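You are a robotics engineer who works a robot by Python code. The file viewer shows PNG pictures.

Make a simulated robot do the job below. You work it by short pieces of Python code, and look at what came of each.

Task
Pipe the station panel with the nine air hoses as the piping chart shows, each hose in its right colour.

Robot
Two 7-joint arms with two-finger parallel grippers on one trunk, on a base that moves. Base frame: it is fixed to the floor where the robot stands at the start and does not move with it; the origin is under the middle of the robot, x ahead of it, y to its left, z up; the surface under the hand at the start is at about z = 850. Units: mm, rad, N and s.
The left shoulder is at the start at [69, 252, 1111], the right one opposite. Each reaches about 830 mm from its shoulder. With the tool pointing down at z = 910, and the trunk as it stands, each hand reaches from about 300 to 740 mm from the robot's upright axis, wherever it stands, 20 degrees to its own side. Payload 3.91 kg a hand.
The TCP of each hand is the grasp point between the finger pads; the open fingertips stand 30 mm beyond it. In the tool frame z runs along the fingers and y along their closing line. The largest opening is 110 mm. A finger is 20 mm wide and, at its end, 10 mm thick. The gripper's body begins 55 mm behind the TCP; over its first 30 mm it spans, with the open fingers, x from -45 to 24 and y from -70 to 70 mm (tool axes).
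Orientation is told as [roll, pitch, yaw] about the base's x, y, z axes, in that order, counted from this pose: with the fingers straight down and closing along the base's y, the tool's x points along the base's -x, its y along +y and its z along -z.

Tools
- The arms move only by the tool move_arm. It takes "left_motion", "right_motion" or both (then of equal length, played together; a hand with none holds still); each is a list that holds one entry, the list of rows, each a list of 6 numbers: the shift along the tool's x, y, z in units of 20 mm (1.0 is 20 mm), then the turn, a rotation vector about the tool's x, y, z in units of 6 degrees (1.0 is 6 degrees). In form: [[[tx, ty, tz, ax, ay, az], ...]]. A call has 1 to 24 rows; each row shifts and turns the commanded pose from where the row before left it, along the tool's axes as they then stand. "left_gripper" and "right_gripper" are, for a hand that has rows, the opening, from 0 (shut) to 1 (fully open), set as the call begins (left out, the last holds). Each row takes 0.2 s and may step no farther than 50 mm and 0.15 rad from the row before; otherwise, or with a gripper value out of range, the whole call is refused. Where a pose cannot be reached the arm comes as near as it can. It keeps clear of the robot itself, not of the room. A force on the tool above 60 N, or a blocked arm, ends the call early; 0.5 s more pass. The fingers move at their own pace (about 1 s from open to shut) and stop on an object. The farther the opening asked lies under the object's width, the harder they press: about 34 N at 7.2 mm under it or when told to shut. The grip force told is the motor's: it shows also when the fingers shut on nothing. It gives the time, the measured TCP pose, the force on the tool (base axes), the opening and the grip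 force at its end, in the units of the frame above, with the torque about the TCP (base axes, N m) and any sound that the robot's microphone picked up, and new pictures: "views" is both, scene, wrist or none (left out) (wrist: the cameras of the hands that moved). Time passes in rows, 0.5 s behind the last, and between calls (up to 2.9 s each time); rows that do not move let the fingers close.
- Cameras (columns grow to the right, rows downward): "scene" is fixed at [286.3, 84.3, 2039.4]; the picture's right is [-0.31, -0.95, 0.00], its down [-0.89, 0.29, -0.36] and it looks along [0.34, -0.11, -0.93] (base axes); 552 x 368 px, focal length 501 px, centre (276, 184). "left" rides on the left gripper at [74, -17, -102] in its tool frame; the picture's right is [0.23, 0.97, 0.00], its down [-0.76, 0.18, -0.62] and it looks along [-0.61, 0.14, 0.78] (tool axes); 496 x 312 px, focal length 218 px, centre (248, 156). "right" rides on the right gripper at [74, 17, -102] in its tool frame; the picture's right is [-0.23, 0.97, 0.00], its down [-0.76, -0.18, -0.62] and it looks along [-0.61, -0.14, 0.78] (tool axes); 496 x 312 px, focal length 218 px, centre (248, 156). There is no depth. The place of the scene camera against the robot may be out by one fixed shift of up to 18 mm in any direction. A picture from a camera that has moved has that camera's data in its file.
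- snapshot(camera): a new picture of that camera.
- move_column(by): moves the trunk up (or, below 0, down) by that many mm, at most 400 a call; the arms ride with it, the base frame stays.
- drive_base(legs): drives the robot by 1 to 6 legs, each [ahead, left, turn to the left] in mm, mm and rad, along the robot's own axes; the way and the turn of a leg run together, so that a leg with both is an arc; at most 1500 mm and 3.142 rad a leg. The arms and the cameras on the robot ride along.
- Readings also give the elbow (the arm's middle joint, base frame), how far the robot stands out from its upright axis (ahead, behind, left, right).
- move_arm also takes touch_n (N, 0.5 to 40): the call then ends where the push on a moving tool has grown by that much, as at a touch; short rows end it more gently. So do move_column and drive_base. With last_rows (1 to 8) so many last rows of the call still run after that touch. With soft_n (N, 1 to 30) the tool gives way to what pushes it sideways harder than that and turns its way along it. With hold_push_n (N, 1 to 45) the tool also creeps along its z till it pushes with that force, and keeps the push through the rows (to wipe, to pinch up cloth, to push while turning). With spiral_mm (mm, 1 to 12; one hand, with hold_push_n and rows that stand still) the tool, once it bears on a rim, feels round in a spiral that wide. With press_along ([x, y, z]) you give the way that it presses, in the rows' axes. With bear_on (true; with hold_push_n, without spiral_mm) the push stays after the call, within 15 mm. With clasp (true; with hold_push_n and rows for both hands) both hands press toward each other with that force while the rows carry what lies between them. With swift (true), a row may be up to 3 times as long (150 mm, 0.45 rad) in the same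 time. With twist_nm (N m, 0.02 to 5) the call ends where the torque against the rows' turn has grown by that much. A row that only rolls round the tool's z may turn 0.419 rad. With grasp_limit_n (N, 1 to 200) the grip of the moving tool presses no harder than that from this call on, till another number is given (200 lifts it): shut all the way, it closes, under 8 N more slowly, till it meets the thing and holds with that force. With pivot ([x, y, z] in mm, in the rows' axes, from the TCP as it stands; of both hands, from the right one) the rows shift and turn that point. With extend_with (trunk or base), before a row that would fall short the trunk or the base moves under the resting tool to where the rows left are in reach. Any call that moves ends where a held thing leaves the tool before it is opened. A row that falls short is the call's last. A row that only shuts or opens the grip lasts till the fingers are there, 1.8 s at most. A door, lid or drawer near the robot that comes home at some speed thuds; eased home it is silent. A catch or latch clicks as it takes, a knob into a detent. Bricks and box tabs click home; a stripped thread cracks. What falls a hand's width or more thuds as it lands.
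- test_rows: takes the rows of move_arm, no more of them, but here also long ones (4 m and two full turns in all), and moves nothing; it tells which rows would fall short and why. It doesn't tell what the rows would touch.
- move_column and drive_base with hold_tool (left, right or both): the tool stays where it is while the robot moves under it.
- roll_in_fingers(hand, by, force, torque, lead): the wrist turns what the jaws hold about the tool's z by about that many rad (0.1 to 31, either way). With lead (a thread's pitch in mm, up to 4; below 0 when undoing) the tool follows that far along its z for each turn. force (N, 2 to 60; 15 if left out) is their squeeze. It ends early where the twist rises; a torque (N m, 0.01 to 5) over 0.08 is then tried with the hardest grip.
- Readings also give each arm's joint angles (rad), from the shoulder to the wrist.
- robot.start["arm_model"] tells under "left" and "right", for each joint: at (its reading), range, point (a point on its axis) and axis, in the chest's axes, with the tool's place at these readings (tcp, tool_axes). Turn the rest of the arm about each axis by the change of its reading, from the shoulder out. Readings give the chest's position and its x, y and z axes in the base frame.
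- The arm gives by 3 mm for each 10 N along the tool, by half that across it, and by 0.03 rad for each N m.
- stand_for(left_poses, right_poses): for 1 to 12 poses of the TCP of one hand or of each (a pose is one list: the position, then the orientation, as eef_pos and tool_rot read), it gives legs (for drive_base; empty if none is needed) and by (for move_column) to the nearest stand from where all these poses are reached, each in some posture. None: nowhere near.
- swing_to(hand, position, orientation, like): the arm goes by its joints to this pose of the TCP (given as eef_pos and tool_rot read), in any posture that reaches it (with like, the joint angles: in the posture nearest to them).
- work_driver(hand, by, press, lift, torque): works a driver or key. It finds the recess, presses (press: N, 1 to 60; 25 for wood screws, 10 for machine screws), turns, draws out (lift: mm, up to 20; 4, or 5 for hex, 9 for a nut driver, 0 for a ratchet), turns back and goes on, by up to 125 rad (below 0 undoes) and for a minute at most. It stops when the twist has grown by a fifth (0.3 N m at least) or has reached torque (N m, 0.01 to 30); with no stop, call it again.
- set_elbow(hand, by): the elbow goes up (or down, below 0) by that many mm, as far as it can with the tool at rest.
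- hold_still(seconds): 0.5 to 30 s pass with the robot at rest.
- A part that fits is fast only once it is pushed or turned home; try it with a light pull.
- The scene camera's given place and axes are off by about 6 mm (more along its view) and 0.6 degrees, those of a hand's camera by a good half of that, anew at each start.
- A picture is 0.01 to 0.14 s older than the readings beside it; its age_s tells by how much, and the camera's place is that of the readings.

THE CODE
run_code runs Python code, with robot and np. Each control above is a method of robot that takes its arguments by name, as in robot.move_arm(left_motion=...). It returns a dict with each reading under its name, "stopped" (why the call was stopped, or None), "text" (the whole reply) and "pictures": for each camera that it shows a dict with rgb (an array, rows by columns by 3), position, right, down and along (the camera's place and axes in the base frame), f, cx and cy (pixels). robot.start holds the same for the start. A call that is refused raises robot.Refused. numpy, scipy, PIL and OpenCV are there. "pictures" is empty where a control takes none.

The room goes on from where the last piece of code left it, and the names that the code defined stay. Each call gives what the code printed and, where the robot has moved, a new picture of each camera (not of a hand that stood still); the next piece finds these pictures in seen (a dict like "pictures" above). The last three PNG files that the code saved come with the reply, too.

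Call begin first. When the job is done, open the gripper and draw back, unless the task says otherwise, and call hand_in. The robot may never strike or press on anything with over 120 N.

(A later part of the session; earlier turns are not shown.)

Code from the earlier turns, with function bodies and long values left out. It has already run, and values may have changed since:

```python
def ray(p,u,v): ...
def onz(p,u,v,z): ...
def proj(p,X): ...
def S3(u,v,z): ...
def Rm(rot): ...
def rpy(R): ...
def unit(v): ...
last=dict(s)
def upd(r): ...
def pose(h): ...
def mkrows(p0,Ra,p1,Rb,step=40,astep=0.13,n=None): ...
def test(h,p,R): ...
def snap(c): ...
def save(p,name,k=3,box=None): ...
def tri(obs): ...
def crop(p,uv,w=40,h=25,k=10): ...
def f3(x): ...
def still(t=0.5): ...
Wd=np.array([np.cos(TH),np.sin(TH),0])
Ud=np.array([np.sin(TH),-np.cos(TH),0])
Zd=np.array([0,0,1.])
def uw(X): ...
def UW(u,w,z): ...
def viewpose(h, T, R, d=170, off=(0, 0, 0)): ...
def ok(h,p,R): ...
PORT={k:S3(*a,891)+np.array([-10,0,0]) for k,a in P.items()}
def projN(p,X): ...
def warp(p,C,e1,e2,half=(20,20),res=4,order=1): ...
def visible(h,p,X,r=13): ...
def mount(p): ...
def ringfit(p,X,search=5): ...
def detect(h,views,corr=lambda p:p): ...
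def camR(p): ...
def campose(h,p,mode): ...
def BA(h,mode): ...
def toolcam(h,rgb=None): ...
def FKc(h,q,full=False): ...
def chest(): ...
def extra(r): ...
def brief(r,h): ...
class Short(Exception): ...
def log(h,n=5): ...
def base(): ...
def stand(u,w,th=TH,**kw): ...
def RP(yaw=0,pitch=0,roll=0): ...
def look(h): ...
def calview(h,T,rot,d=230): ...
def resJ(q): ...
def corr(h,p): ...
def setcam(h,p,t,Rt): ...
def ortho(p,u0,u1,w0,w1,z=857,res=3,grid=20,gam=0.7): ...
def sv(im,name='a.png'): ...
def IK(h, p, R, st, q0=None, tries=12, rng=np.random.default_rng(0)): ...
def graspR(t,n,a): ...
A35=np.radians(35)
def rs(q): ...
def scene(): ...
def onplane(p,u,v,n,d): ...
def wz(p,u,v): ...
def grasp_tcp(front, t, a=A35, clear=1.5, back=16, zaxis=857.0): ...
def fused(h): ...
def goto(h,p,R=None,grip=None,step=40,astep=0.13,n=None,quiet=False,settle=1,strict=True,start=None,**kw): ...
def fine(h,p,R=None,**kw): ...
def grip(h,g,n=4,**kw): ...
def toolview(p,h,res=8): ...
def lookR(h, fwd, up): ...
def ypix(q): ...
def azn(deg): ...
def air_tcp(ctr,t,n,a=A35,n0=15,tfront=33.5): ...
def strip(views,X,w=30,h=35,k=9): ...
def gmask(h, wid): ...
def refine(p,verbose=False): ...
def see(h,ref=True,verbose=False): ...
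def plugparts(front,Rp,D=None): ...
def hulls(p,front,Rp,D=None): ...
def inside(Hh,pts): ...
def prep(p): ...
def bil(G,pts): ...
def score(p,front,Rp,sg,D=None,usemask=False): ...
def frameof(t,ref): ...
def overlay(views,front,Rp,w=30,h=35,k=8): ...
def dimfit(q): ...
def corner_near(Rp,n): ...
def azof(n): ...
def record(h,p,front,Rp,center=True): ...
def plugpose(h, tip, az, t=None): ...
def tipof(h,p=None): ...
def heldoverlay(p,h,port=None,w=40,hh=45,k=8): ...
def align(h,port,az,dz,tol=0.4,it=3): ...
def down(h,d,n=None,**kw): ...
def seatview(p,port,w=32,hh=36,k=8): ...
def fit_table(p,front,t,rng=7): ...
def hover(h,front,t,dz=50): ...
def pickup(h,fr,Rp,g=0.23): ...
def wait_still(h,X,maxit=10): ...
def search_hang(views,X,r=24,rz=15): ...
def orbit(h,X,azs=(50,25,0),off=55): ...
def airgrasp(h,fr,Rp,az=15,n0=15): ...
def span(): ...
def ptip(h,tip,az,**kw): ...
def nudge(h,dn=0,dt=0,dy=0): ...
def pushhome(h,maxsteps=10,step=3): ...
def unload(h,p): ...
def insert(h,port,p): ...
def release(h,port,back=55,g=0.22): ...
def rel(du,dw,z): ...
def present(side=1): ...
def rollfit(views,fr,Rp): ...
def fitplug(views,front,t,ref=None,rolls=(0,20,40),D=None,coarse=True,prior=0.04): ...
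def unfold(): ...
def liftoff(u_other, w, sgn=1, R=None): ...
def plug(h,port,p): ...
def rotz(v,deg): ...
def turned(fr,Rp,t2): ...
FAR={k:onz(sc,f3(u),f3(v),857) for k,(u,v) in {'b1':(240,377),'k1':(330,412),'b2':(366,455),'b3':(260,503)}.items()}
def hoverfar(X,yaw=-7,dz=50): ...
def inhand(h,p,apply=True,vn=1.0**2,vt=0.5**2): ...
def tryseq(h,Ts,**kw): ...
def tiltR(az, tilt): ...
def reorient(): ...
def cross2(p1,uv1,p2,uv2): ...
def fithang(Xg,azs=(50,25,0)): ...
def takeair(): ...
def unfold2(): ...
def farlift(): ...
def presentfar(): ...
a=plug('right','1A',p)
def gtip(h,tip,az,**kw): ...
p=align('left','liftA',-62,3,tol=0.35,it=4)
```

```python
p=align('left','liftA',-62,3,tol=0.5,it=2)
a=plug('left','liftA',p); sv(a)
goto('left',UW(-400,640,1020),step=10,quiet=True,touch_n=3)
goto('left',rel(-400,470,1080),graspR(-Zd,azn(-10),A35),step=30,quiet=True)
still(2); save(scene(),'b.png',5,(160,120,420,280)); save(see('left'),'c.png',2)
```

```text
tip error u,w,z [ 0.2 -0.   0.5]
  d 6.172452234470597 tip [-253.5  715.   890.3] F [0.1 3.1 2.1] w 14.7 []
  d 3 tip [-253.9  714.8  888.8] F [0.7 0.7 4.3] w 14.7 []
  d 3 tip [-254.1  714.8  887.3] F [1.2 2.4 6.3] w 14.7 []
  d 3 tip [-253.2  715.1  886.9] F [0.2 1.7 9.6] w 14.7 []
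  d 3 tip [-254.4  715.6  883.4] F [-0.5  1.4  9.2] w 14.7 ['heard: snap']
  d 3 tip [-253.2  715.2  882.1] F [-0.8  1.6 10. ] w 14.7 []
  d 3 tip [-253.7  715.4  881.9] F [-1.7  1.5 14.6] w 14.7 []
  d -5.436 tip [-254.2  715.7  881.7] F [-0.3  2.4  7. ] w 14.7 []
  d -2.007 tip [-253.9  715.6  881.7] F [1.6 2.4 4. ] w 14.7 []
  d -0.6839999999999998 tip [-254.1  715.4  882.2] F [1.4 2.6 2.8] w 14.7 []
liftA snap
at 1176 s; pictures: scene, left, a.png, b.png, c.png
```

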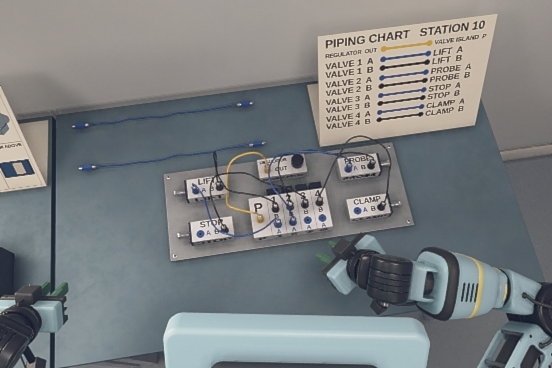

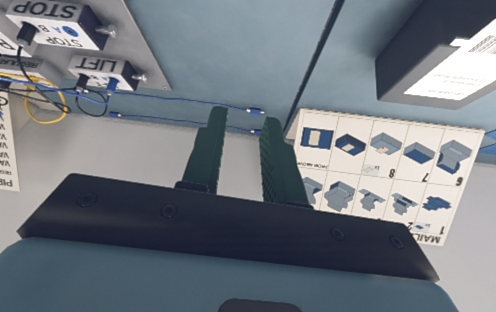

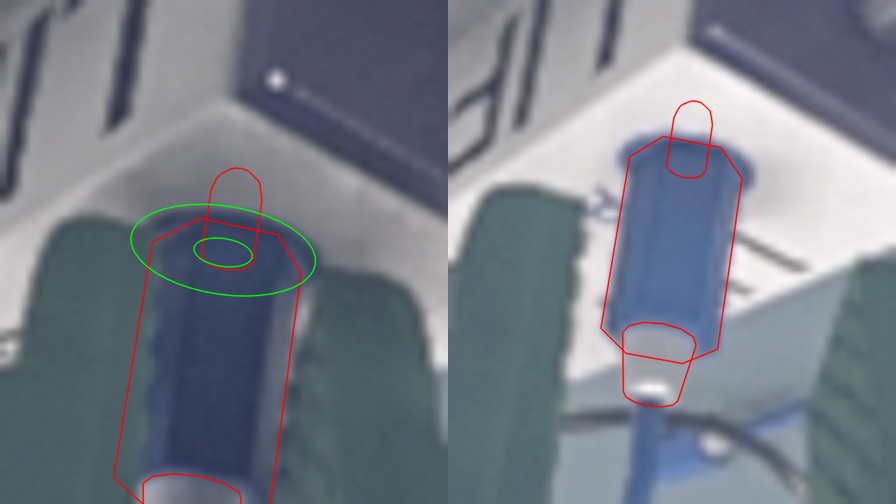

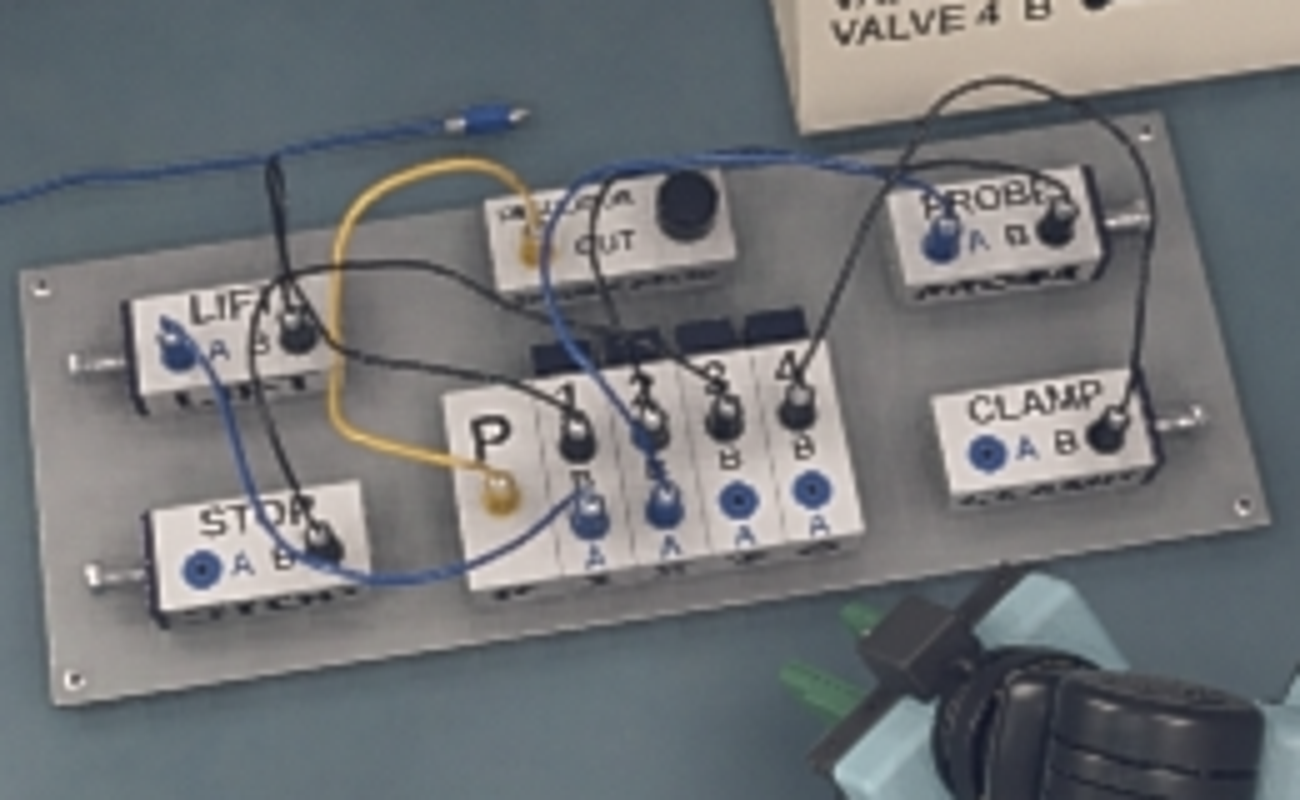

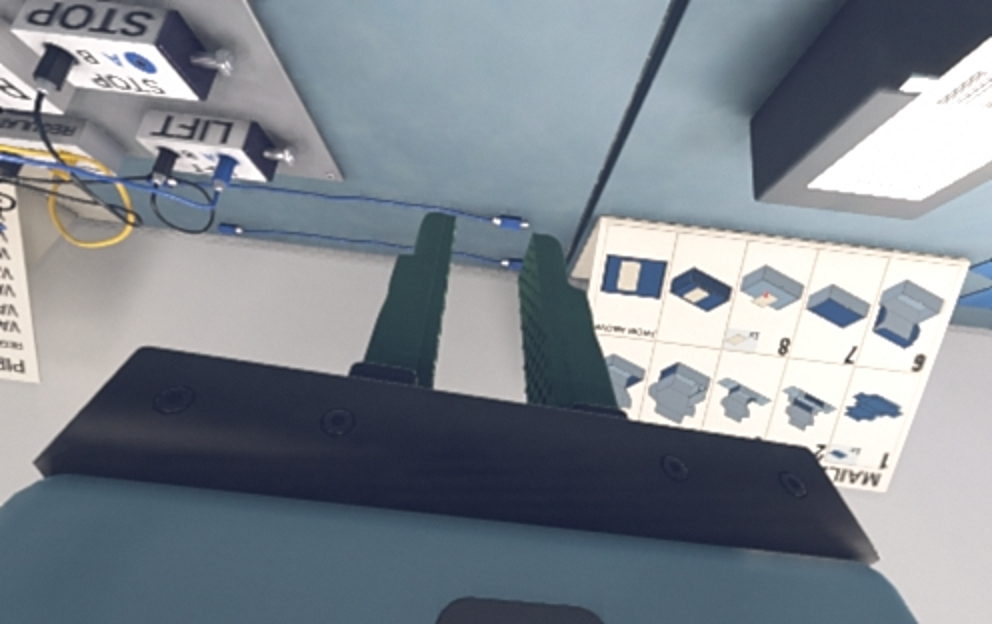

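```python
tryseq('right',[(rel(330,470,1070),graspR(-Zd,azn(10),A35)),(rel(450,330,1080),graspR(-Zd,azn(-10),A35))],quiet=True)
stand(-100,215)
p,fr,Rp=hoverfar(FAR['b3']+UW(3,0,0),yaw=-3); sv(overlay([p],fr,Rp,40,40)); print(uw(np.array(last['left_elbow'])))
```

```text
base [-101.1  211.3    0. ] 0.003 
left t=1186 uwz [-480.3  739.9 1031.1] rot [ 0.008  0.522 -2.336] F [0.6, 0.1, -0.4] w 55.4 gf 0.1 q [ 2.14  1.01 -1.41  1.91  1.16 -1.88 -1.4 ] 
left t=1189 uwz [-508.5  832.4  965.4] rot [-0.005  0.966 -1.787] F [-0.8, 0.1, -0.7] w 55.4 gf 0.1 q [ 2.19  0.58 -1.9   1.29  0.95 -1.92 -1.01] 
left t=1190 uwz [-504.8  834.3  927.3] rot [-0.006  0.959 -1.788] F [0.1, -0.3, -0.2] w 55.4 gf 0.0 q [ 2.12  0.56 -1.9   1.25  0.93 -1.87 -0.97] 
table fit [-539.2  835.8  857. ] dir [-100.     2.8    0. ] score 4.48
[-508.4  574.1 1118.3]
at 1190 s; pictures: scene, right, left, a.png
```

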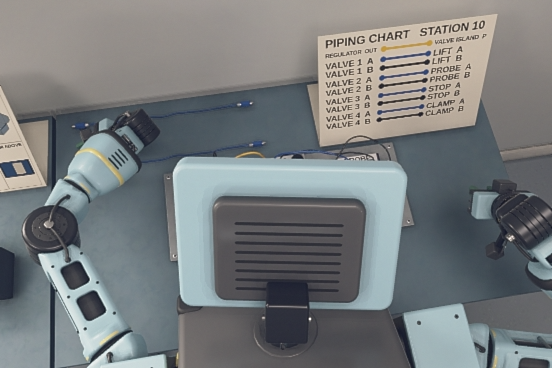

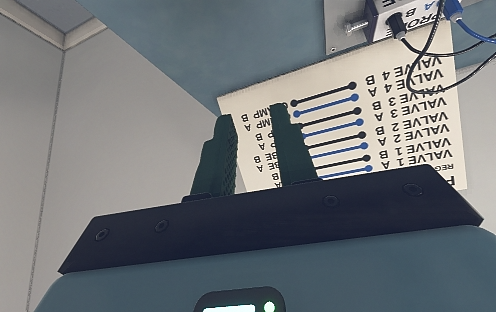

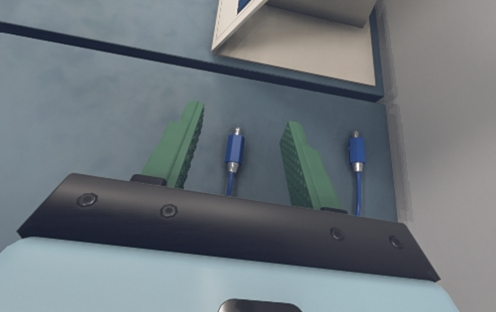

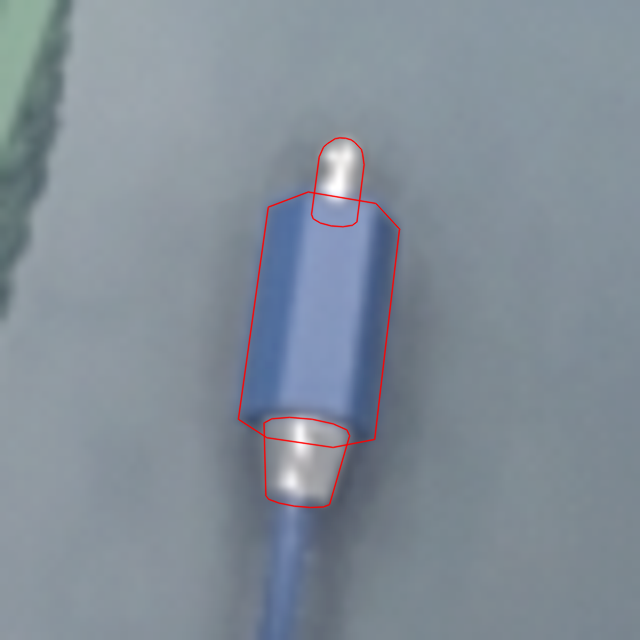

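```python
print('b1 plug',uw(onz(p,357,148,857)),'wall/bench edge',uw(onz(p,393,180,850)),uw(onz(p,412,180,850)))
fr2,Rp2=turned(fr,Rp,rotz(-Ud,-3))
a=pickup('left',fr2,Rp2,g=0.24); inhand('left',see('left'),vn=0.6**2,vt=0.7**2); sv(np.hstack([a,heldoverlay(see('left'),'left',None,36,40)]),'b.png')
assert 13.5<last['left_gripper_width']<15.5 or 12<last['left_gripper_width']<13.2
farlift()
stand(-100,-95)
AV,fr,Rp=presentfar(); sv(overlay(AV,fr,Rp,26,35))
```

```text
b1 plug [-545.5  961.6  857. ] wall/bench edge [-518.  1007.3  850. ] [-520.6 1031.1  850. ]
left t=1194 uwz [-505.2  835.3  876. ] rot [-0.009  0.959 -1.791] F [-0.13, -0.01, 0.06] w 14.1 gf 33.9 q [ 2.02  0.52 -1.93  1.17  0.91 -1.79 -0.93] 
offset from plan [ 0.6  1.3 -1. ]
left front [ 4.2  0.2 38.4] a 35.1
left t=1195 uwz [-504.2  836.2  909.4] rot [-0.009  0.959 -1.789] F [0.6, -0.2, -0.2] w 14.1 gf 33.8 q [ 2.08  0.55 -1.91  1.22  0.92 -1.84 -0.96] 
in-hand shift 0.1 -> dn -0.0 dt 0.1
base [-99.7 -89.4   0. ] 0.012 
still after 2 [3.9 3.4]
hang fit [-123.6  462.2  930.9] [  -1.2    1.2 -100. ] score 6.30 vs guess [-0.3 -0.5  0.9]
at 1255 s; pictures: scene, right, left, b.png, a.png
```

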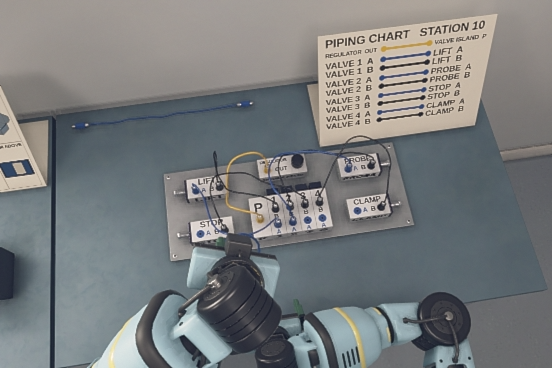

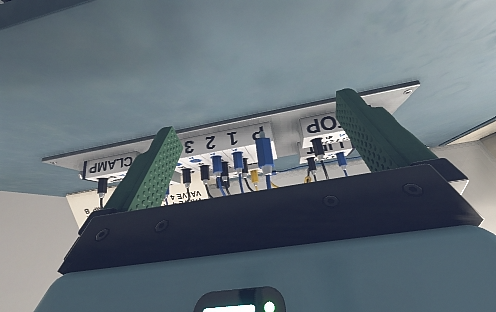

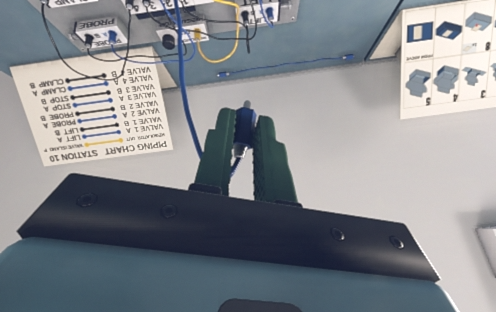

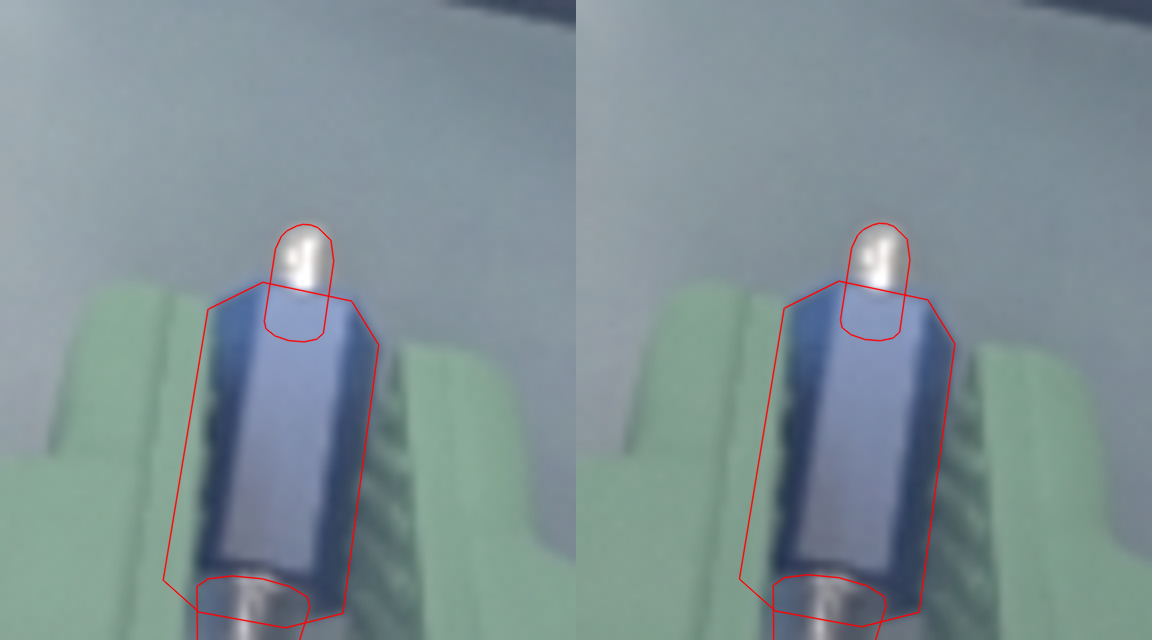

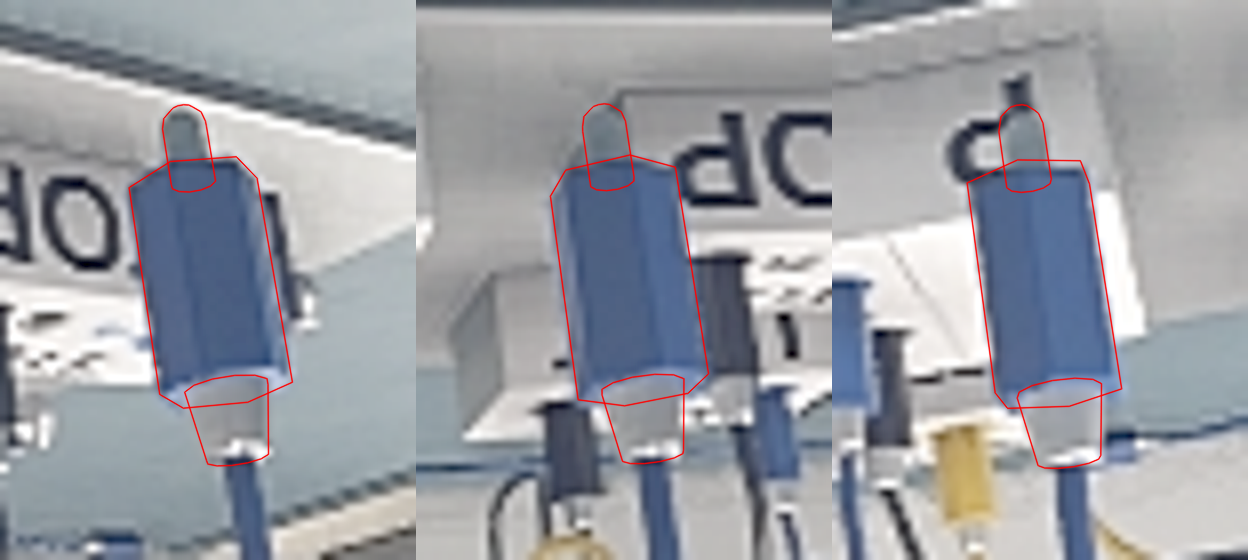

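```python
sv(takeair(),'a.png')
unfold2()
ptip('left',rel(-130,540,1090),-20)
stand(-90,-20)
print(uw(tipof('left')),uw(tipof('right')))
ptip('left',UW(-200,525,1085),-20)
ptip('right',UW(0,520,980),2)
ptip('right',PORT['3A']-Wd*35+[0,0,40],2); print(span())
ptip('right',PORT['3A']-Wd*3+[0,0,14],2,step=10); print(span())
p=align('right','3A',2,3,tol=0.35,it=4); sv(heldoverlay(p,'right','3A',26,30,10),'b.png')
```

```text
az 2.3
offset [-1.4 -0.4 -0.2]
right t=1259 uwz [-123.9  446.1  964.5] rot [ 0.018 -0.622 -0.13 ] F [-0.21, 0.03, 0.09] w 12.8 gf 33.9 q [ 1.98  0.21 -1.45  1.79 -2.26  1.64 -1.66] 
right front [ 6.5  0.4 36.1] a 34.9
in-hand shift 0.1 -> dn -0.1 dt 0.1
left tip [-230.3  454.  1187.9] az -15 q [ 2.52  0.59 -1.28  1.73  1.55 -1.66  0.91]
right tip [ -38.1  427.3 1000.1] az 15 q [ 2.08  0.53 -1.3   2.09 -2.02  1.63 -1.91]
left tip [-238.9  456.2 1071.1] az -15 q [ 2.31  0.72 -1.36  1.99  1.36 -1.5   1.01]
span 215
left tip [-229.6  451.  1090.4] az -20 q [ 2.33  0.71 -1.32  1.97  1.42 -1.5   0.93]
base [-92.1 -19.3   0. ] 0.013 
[-219.5  520.8 1090. ] [-28.4 497.3 999.5]
left tip [-200.1  522.8 1085.6] az -20 q [ 2.32  0.65 -1.33  1.95  1.4  -1.5   0.95]
right tip [-1.000e-01  5.196e+02  9.796e+02] az 2 q [ 2.05  0.54 -1.34  2.04 -2.1   1.68 -1.76]
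right tip [  4.2 564.7 931.6] az 2 q [ 1.97  0.53 -1.4   1.89 -2.2   1.55 -1.85]
260
right tip [7.000e-01 5.951e+02 9.058e+02] az 2 q [ 1.94  0.5  -1.43  1.77 -2.25  1.46 -1.9 ]
279
tip error u,w,z [-0.2 -0.1 -0.2]
at 1274 s; pictures: scene, right, left, a.png, b.png
```

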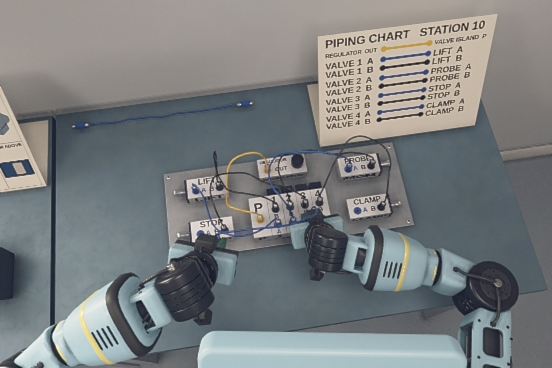

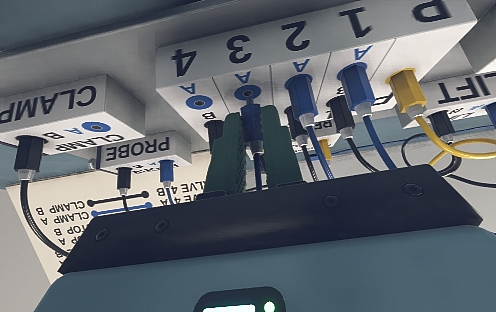

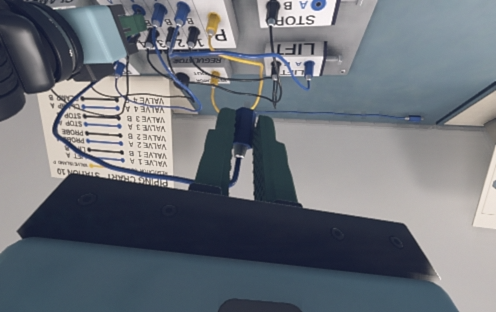

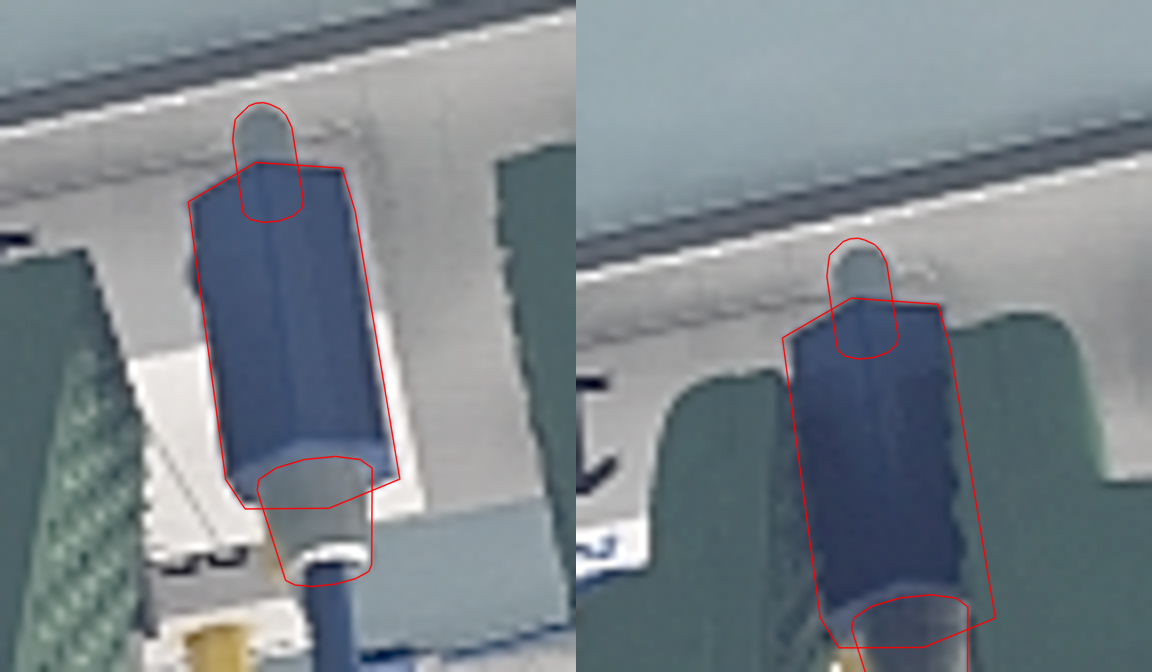

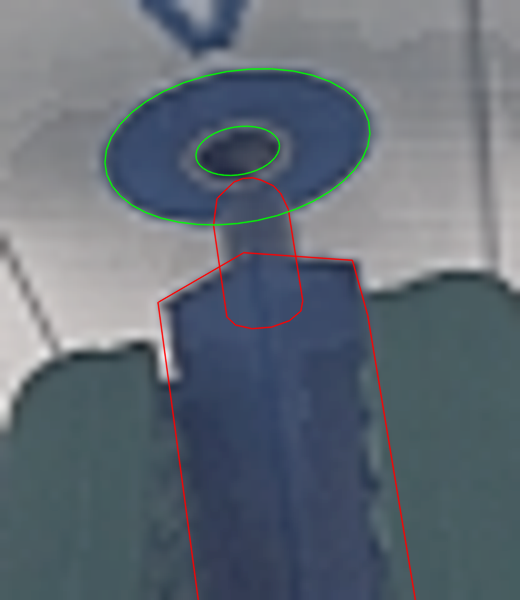

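```python
nudge('right',dn=0.8,dt=0.4,dy=0.3)
p=align('right','3A',2,3,tol=0.4,it=3)
a=plug('right','3A',p); sv(a)
goto('right',UW(30,480,990),step=10,quiet=True,touch_n=3)
tryseq('right',[(rel(250,480,1050),graspR(-Zd,azn(35),A35))],quiet=True)
gtip('left',UW(-265,560,1040),-45)
gtip('left',UW(-272,588,950),-45)
save(scene(),'c.png',5,(140,140,340,290))
gtip('left',PORT['stopA']+[0,0,10],-45)
p=align('left','stopA',-45,3,tol=0.4,it=4); sv(heldoverlay(p,'left','stopA',26,30,10),'b.png')
```

```text
tip error u,w,z [-0.2  0.2  0.2]
  d 5.928167755703271 tip [  2.4 597.5 890.1] F [ 0.3 -2.8  2.9] w 12.8 []
  d 3 tip [  2.3 597.2 888.6] F [ 0.  -2.8  5.8] w 12.8 []
  d 3 tip [  2.3 597.2 887.7] F [ 0.4 -4.6  8.2] w 12.8 []
  d 3 tip [  2.3 597.3 886.9] F [ 1.2 -3.2 11.2] w 12.8 []
  d 3 tip [  2.3 597.4 882.8] F [-1.3 -2.6 11. ] w 12.8 ['heard: snap']
  d -3.8429999999999995 tip [  2.3 597.4 882.8] F [-2.3 -3.7  5.3] w 12.8 []
  d -1.2645 tip [  2.3 597.3 882.8] F [-0.3 -2.3  3.8] w 12.8 []
  d -0.5895 tip [  2.3 597.3 882.8] F [-2.1 -1.3  2. ] w 12.8 []
3A snap
left tip [-264.9  559.6 1039.8] az -45 q [ 2.12  0.85 -1.28  1.8   1.58 -1.28  0.18]
left tip [-272.1  586.8  951.1] az -45 q [ 1.95  0.85 -1.32  1.74  1.47 -1.14  0.1 ]
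left tip [-252.9  605.9  900.7] az -45 q [ 1.9   0.78 -1.38  1.67  1.41 -1.04  0.09]
tip error u,w,z [-0.3  0.2 -0.7]
at 1308 s; pictures: scene, right, left, a.png, c.png, b.png
```

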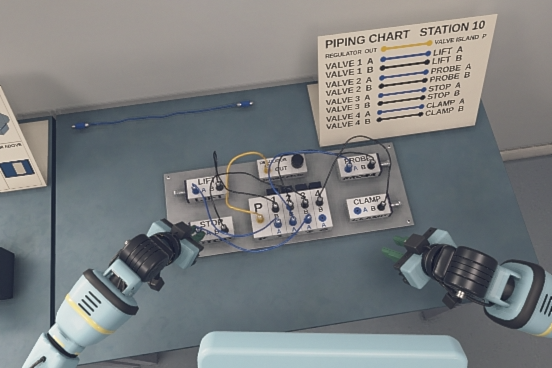

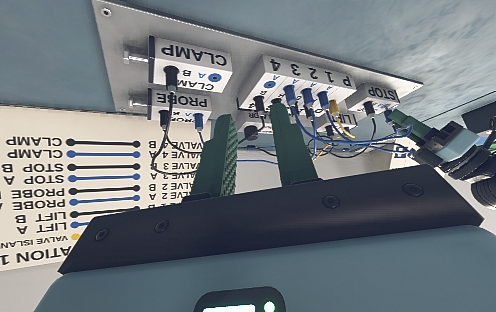

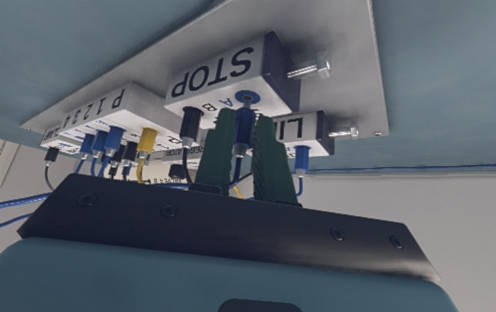

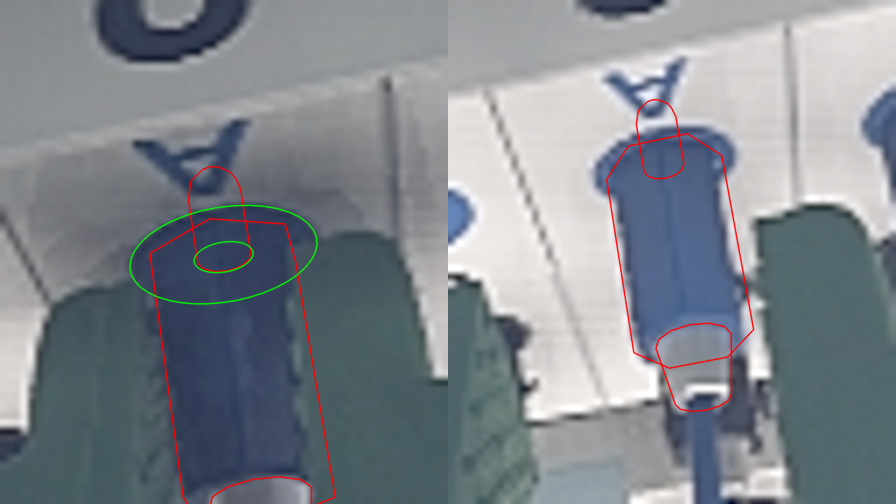

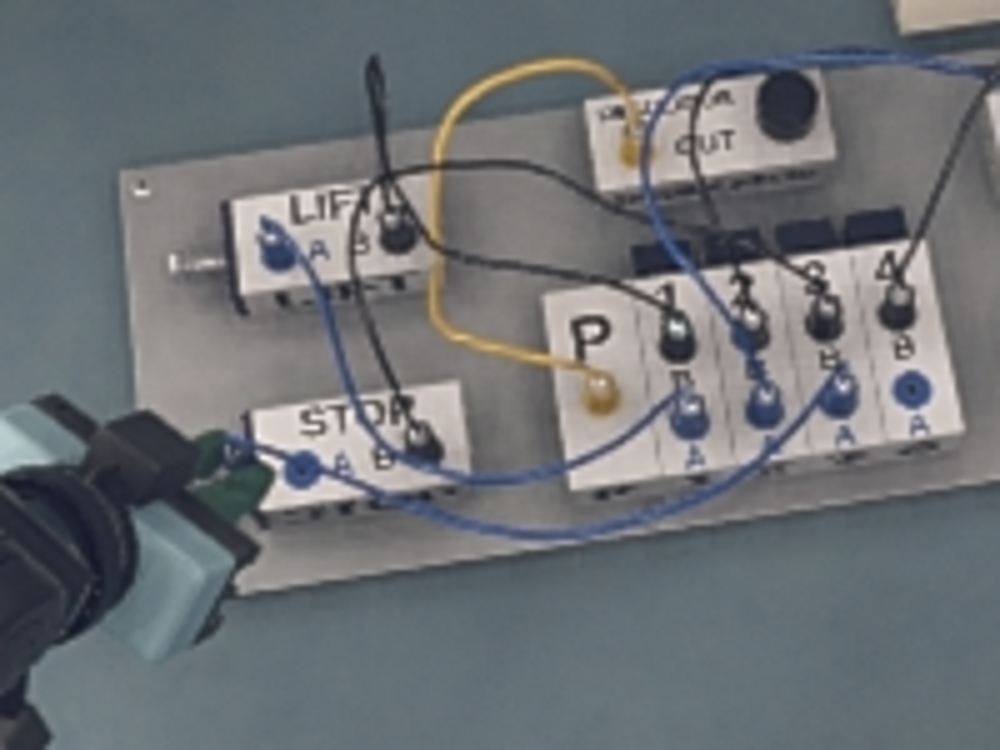

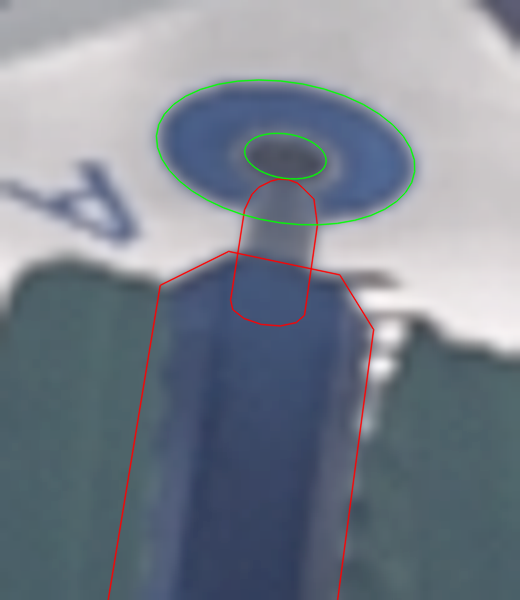

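```python
a=plug('left','stopA',p); sv(a)
goto('left',UW(-380,500,1020),step=10,quiet=True,touch_n=3)
goto('left',rel(-400,470,1080),graspR(-Zd,azn(-10),A35),step=30,quiet=True)
still(2); save(scene(),'b.png',5,(160,120,420,280))
```

```text
d 5.033084531343093 tip [-255.   603.9  890.9] F [0.3 1.1 1.6] w 14.1 []
  d 3 tip [-254.7  604.3  888.9] F [2.2 1.1 4.9] w 14.1 []
  d 3 tip [-255.2  604.9  887.5] F [2.  2.7 6.1] w 14.1 []
  d 3 tip [-255.1  604.7  887.2] F [1.5 2.1 9.3] w 14.1 []
  d 3 tip [-255.8  604.6  885.6] F [ 1.1  1.6 12.3] w 14.1 []
  d 3 tip [-255.5  604.2  881.9] F [-0.   1.5 12.3] w 14.1 ['heard: snap']
  d -4.392 tip [-255.6  604.4  882.2] F [1.1 3.  4.5] w 14.1 []
  d -0.9045 tip [-255.6  604.4  882.5] F [1.4 2.7 3.7] w 14.1 []
  d -0.5580000000000002 tip [-255.   604.9  882.9] F [2.4 1.9 2.9] w 14.1 []
stopA snap
at 1333 s; pictures: scene, left, a.png, b.png
```

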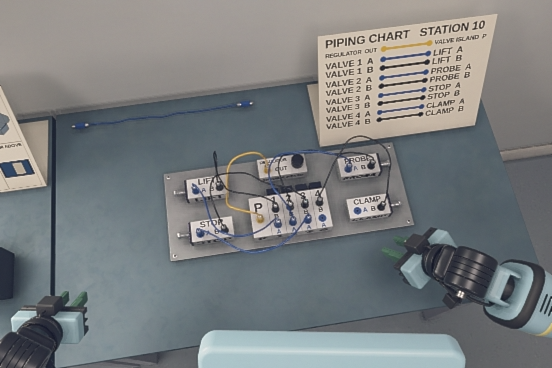

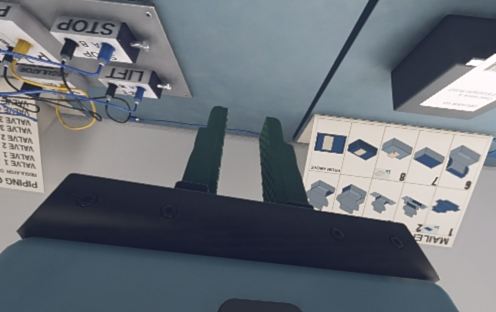

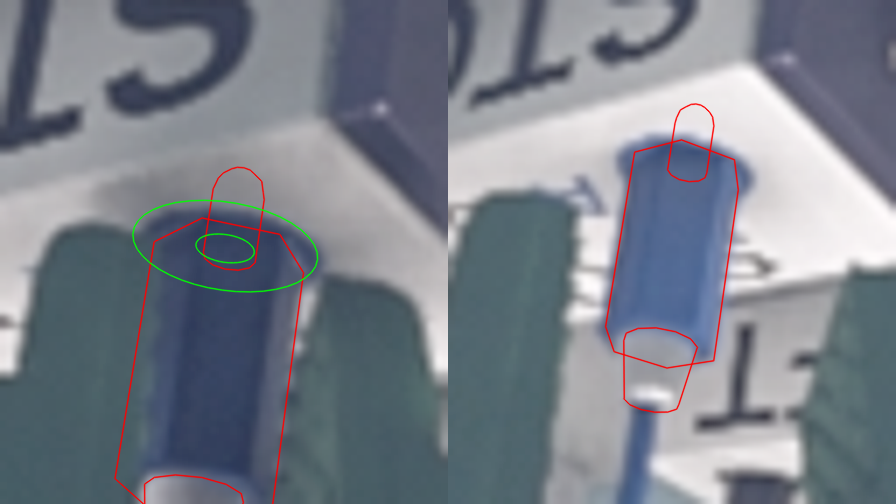

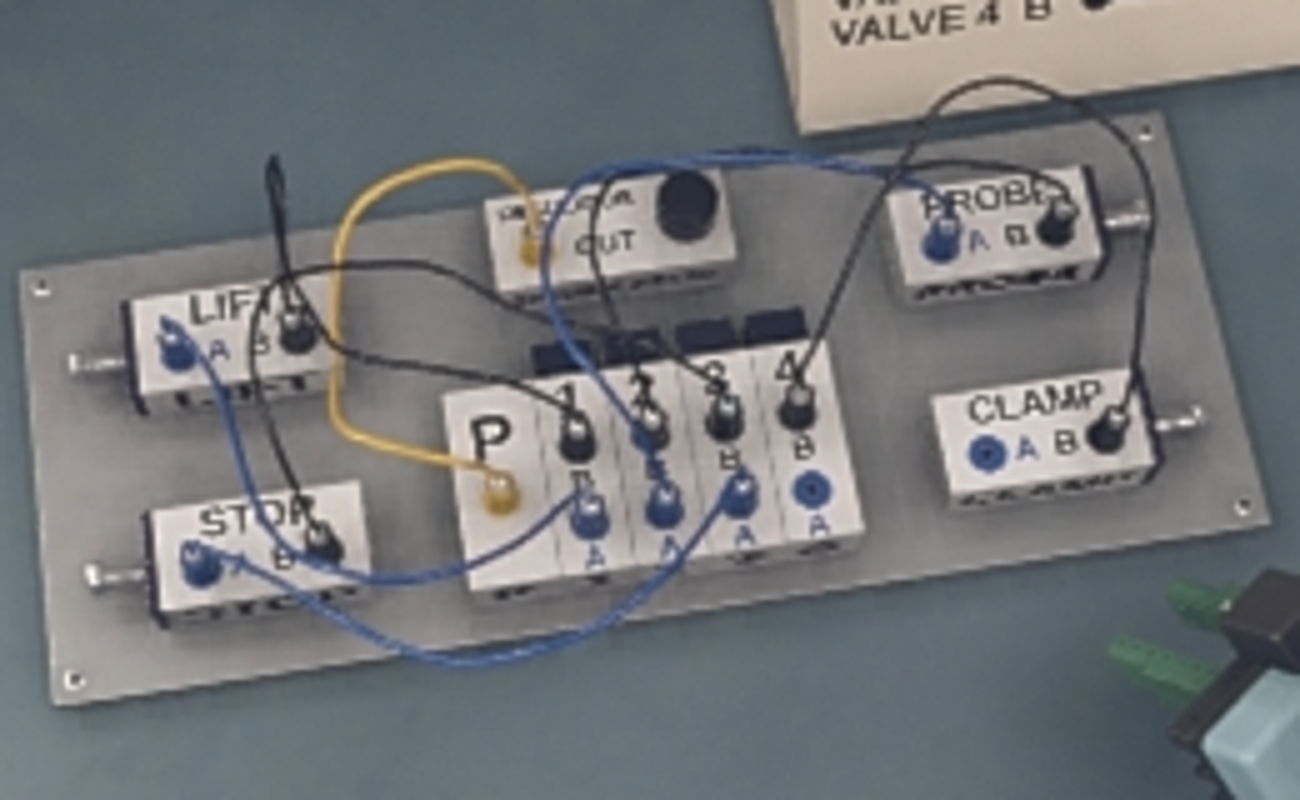

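```python
tryseq('right',[(rel(330,470,1070),graspR(-Zd,azn(10),A35)),(rel(450,330,1080),graspR(-Zd,azn(-10),A35))],quiet=True)
stand(-100,248)
p,fr,Rp=hoverfar(UW(-543,960,857),yaw=-18); sv(overlay([p],fr,Rp,40,40)); print(uw(np.array(last['left_elbow'])))
```

```text
base [-97.2 245.    0. ] 0.004 
left t=1343 uwz [-480.5  740.1 1030.4] rot [-0.005  0.523 -2.348] F [0.2, 0.1, 0.3] w 55.4 gf 0.2 q [ 2.12  1.09 -1.38  2.04  1.18 -1.92 -1.37] 
left t=1345 uwz [-522.9  949.9  968.2] rot [ 0.009  0.961 -2.032] F [-0.7, 0.1, 0.1] w 55.4 gf 0.1 q [ 2.06  0.51 -1.63  1.    0.64 -1.66 -1.41] 
left t=1346 uwz [-524.1  950.1  925.2] rot [-1.000e-03  9.620e-01 -2.053e+00] F [-0.1, 0.5, 0.0] w 55.4 gf 0.0 q [ 1.97  0.5  -1.64  0.96  0.62 -1.6  -1.37] 
table fit [-556.2  960.2  857. ] dir [-100.   -1.    0.] score 3.97
[-486.   615.9 1080.5]
at 1347 s; pictures: scene, right, left, a.png
```

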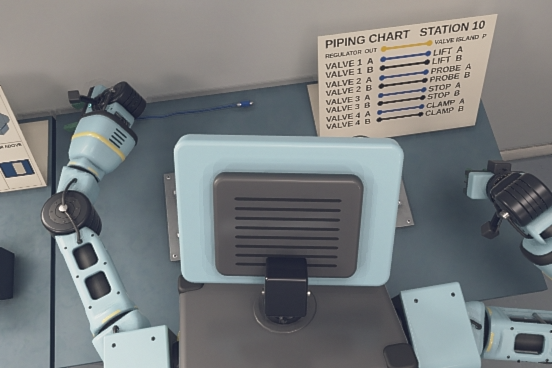

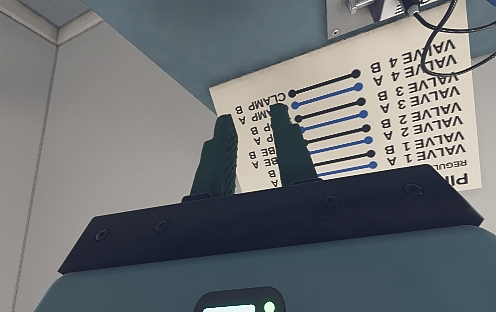

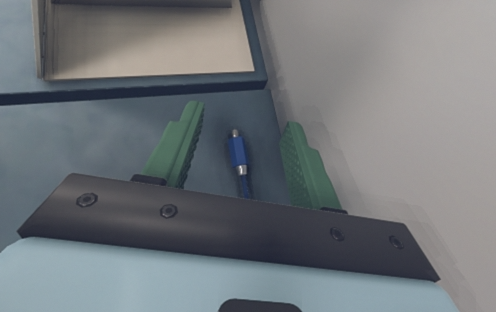

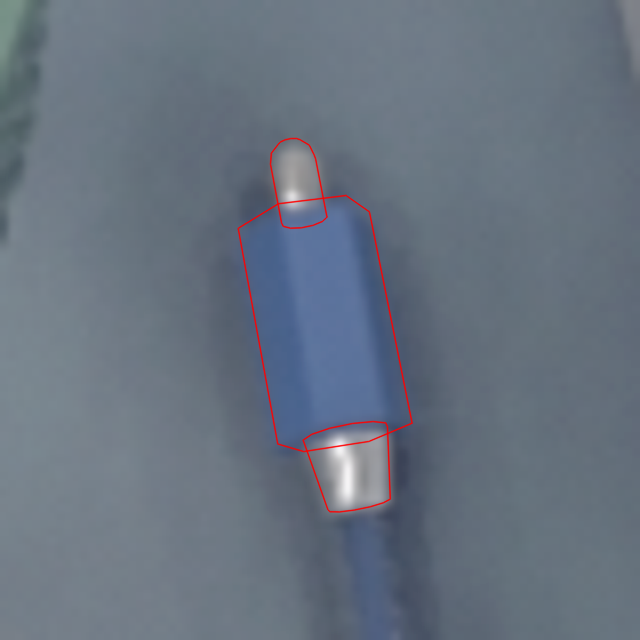

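```python
fr2,Rp2=turned(fr,Rp,rotz(-Ud,-18))
a=pickup('left',fr2,Rp2,g=0.34); inhand('left',see('left'),vn=0.6**2,vt=0.9**2); sv(np.hstack([a,heldoverlay(see('left'),'left',None,36,40)]),'b.png')
```

```text
left t=1350 uwz [-523.6  955.2  877.3] rot [ 0.     0.96  -2.051] F [0.09, -0.03, 0.49] w 14.2 gf 33.9 q [ 1.9   0.44 -1.64  0.85  0.59 -1.52 -1.34] 
offset from plan [0.5 0.  1.3]
left front [ 2.3  0.2 39.6] a 35.0
left t=1352 uwz [-521.1  954.8  913.1] rot [-2.000e-03  9.600e-01 -2.051e+00] F [-0.4, -0.4, -0.1] w 14.2 gf 33.9 q [ 1.95  0.47 -1.62  0.91  0.6  -1.58 -1.38] 
in-hand shift 0.1 -> dn -0.0 dt 0.1
at 1352 s; pictures: scene, left, b.png
```

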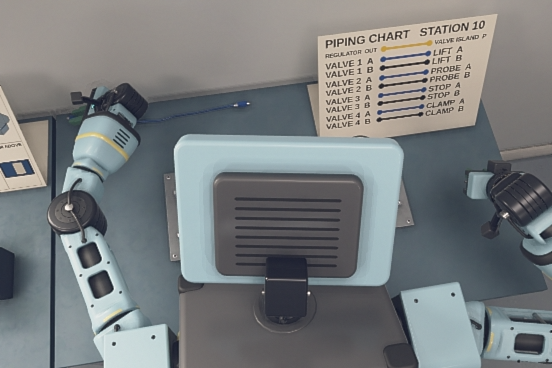

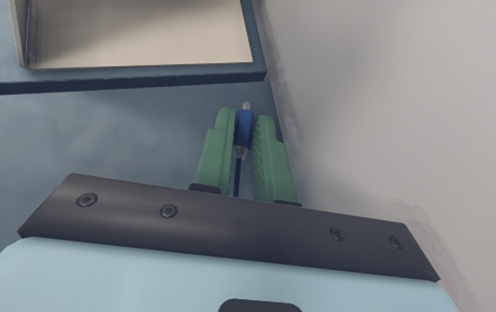

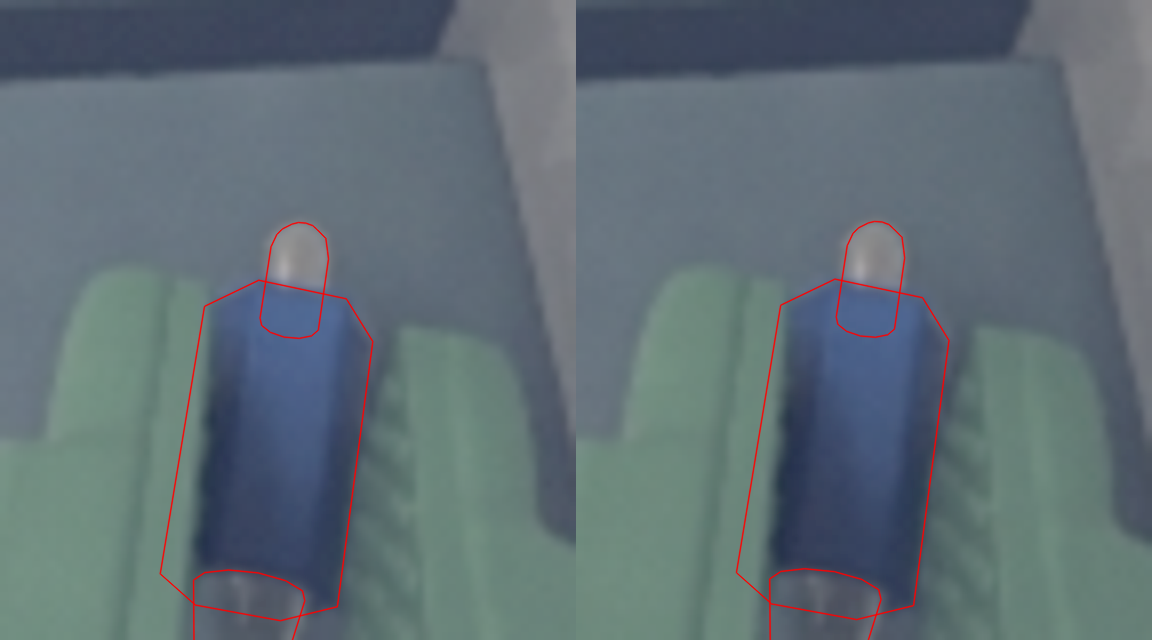

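```python
t0,_=fused('left')
tryseq('left',[(t0+UW(5,-25,110),graspR(rotz(-Ud,-20),-Zd,A35)),(rel(-402,635,1130),graspR(rotz(-Ud,-22),-Zd,A35))],step=20,quiet=True)
Rf=graspR(rotz(-Ud,-40),-Zd,A35)
tryseq('left',[(rel(-412,635,1250),Rf),(rel(-417,605,1330),Rf),(rel(-417,575,1380),Rf)],step=12,astep=0.08,quiet=True)
stand(-97,-135)
AV,fr,Rp=presentfar(); sv(overlay(AV,fr,Rp,26,35))
```

```text
base [ -99.8 -125.3    0. ] 0.002 
still after 8 [6.1 3.3]
hang fit [-123.9  429.3  929.8] [  -0.6    2.1 -100. ] score 6.10 vs guess [-0.4  2.6 -0.2]
at 1443 s; pictures: scene, right, left, a.png
```

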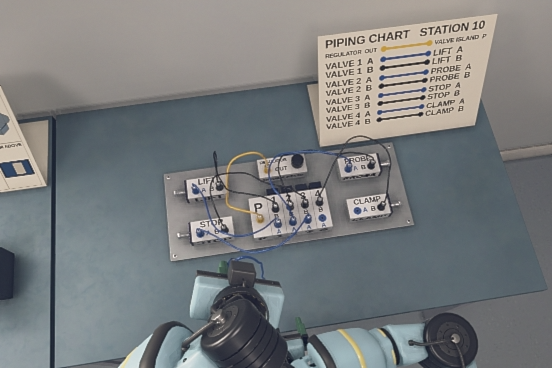

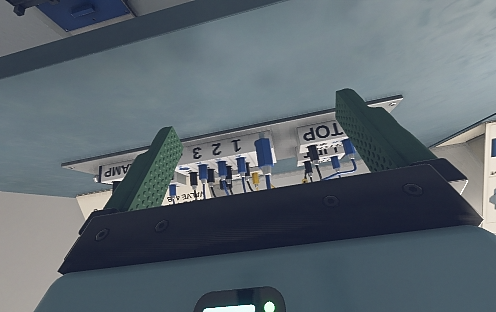

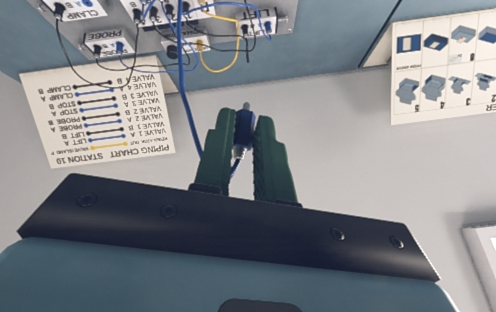

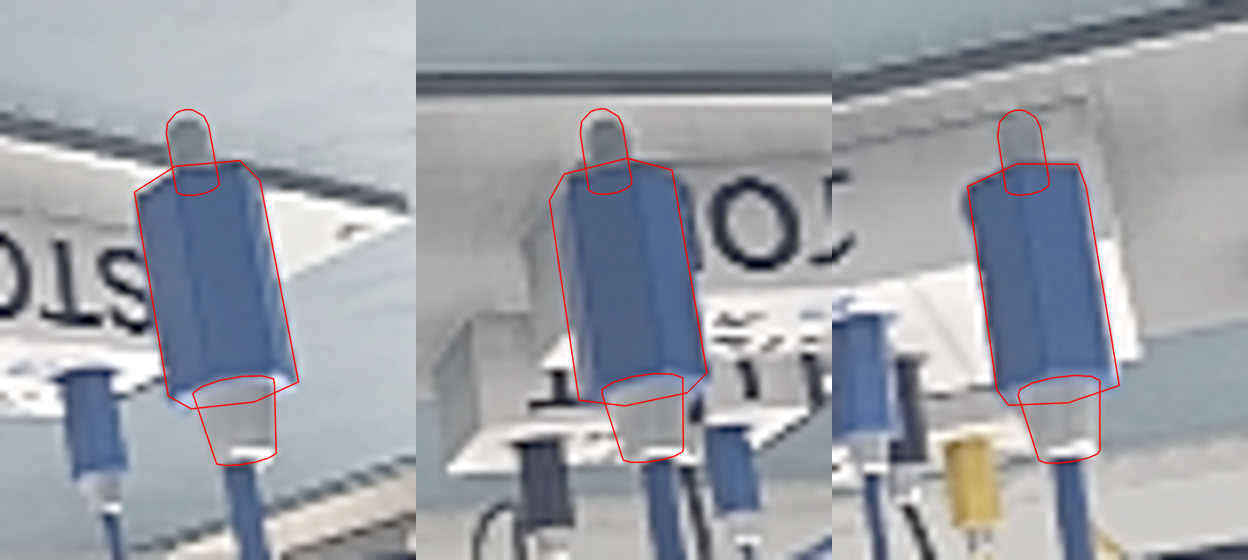

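```python
im=airgrasp('right',fr,Rp); pb=see('right'); inhand('right',pb); nudge('right',dy=0.25); sv(np.hstack([im[:,:im.shape[1]//2],heldoverlay(pb,'right',None,36,42)]),'a.png')
unfold2()
ptip('left',rel(-140,535,1090),-10)
stand(100,-120); stand(100,-10)
print(uw(tipof('left')),uw(tipof('right')))
ptip('left',UW(-50,535,1085),-10)
ptip('right',PORT['clampA']-Wd*40+[0,0,45],5); print(span())
ptip('right',PORT['clampA']-Wd*3+[0,0,14],5,step=10); print(span())
p=align('right','clampA',5,3,tol=0.35,it=4); sv(heldoverlay(p,'right','clampA',26,30,10),'b.png')
```

```text
az 2.1
offset [-0.4 -1.2  0.8]
right t=1446 uwz [-124.   412.6  963.2] rot [-0.001 -0.63  -0.125] F [-0.12, 0.16, -0.01] w 12.7 gf 33.3 q [ 2.02  0.18 -1.48  1.77 -2.24  1.63 -1.65] 
right front [ 6.3  0.4 37.7] a 34.9
in-hand shift -0.3 -> dn 0.3 dt -0.2
left tip [-230.2  419.4 1188.6] az -15 q [ 2.52  0.6  -1.27  1.73  1.55 -1.68  0.89]
right tip [-37.5 392.8 998.9] az 15 q [ 2.11  0.52 -1.31  2.08 -2.    1.61 -1.9 ]
left tip [-240.4  419.8 1072.3] az -15 q [ 2.37  0.74 -1.38  2.    1.4  -1.5   1.01]
span 217
left tip [-238.8  409.1 1089.5] az -10 q [ 2.38  0.71 -1.37  2.    1.4  -1.57  1.12]
base [  97.3 -123.9    0. ] 0.01 
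base [104.   -7.3   0. ] -0.001 
[ -40.3  529.  1091.2] [ 159.3  511.9 1000. ]
left tip [ -49.8  536.7 1084.3] az -10 q [ 2.37  0.73 -1.38  2.    1.39 -1.56  1.1 ]
right tip [126.7 564.7 936.6] az 5 q [ 2.02  0.35 -1.44  1.83 -2.18  1.57 -1.78]
232
right tip [123.4 598.8 905. ] az 5 q [ 1.98  0.32 -1.48  1.7  -2.24  1.47 -1.85]
257
tip error u,w,z [ 0.1 -0.1  0. ]
at 1463 s; pictures: scene, right, left, a.png, b.png
```

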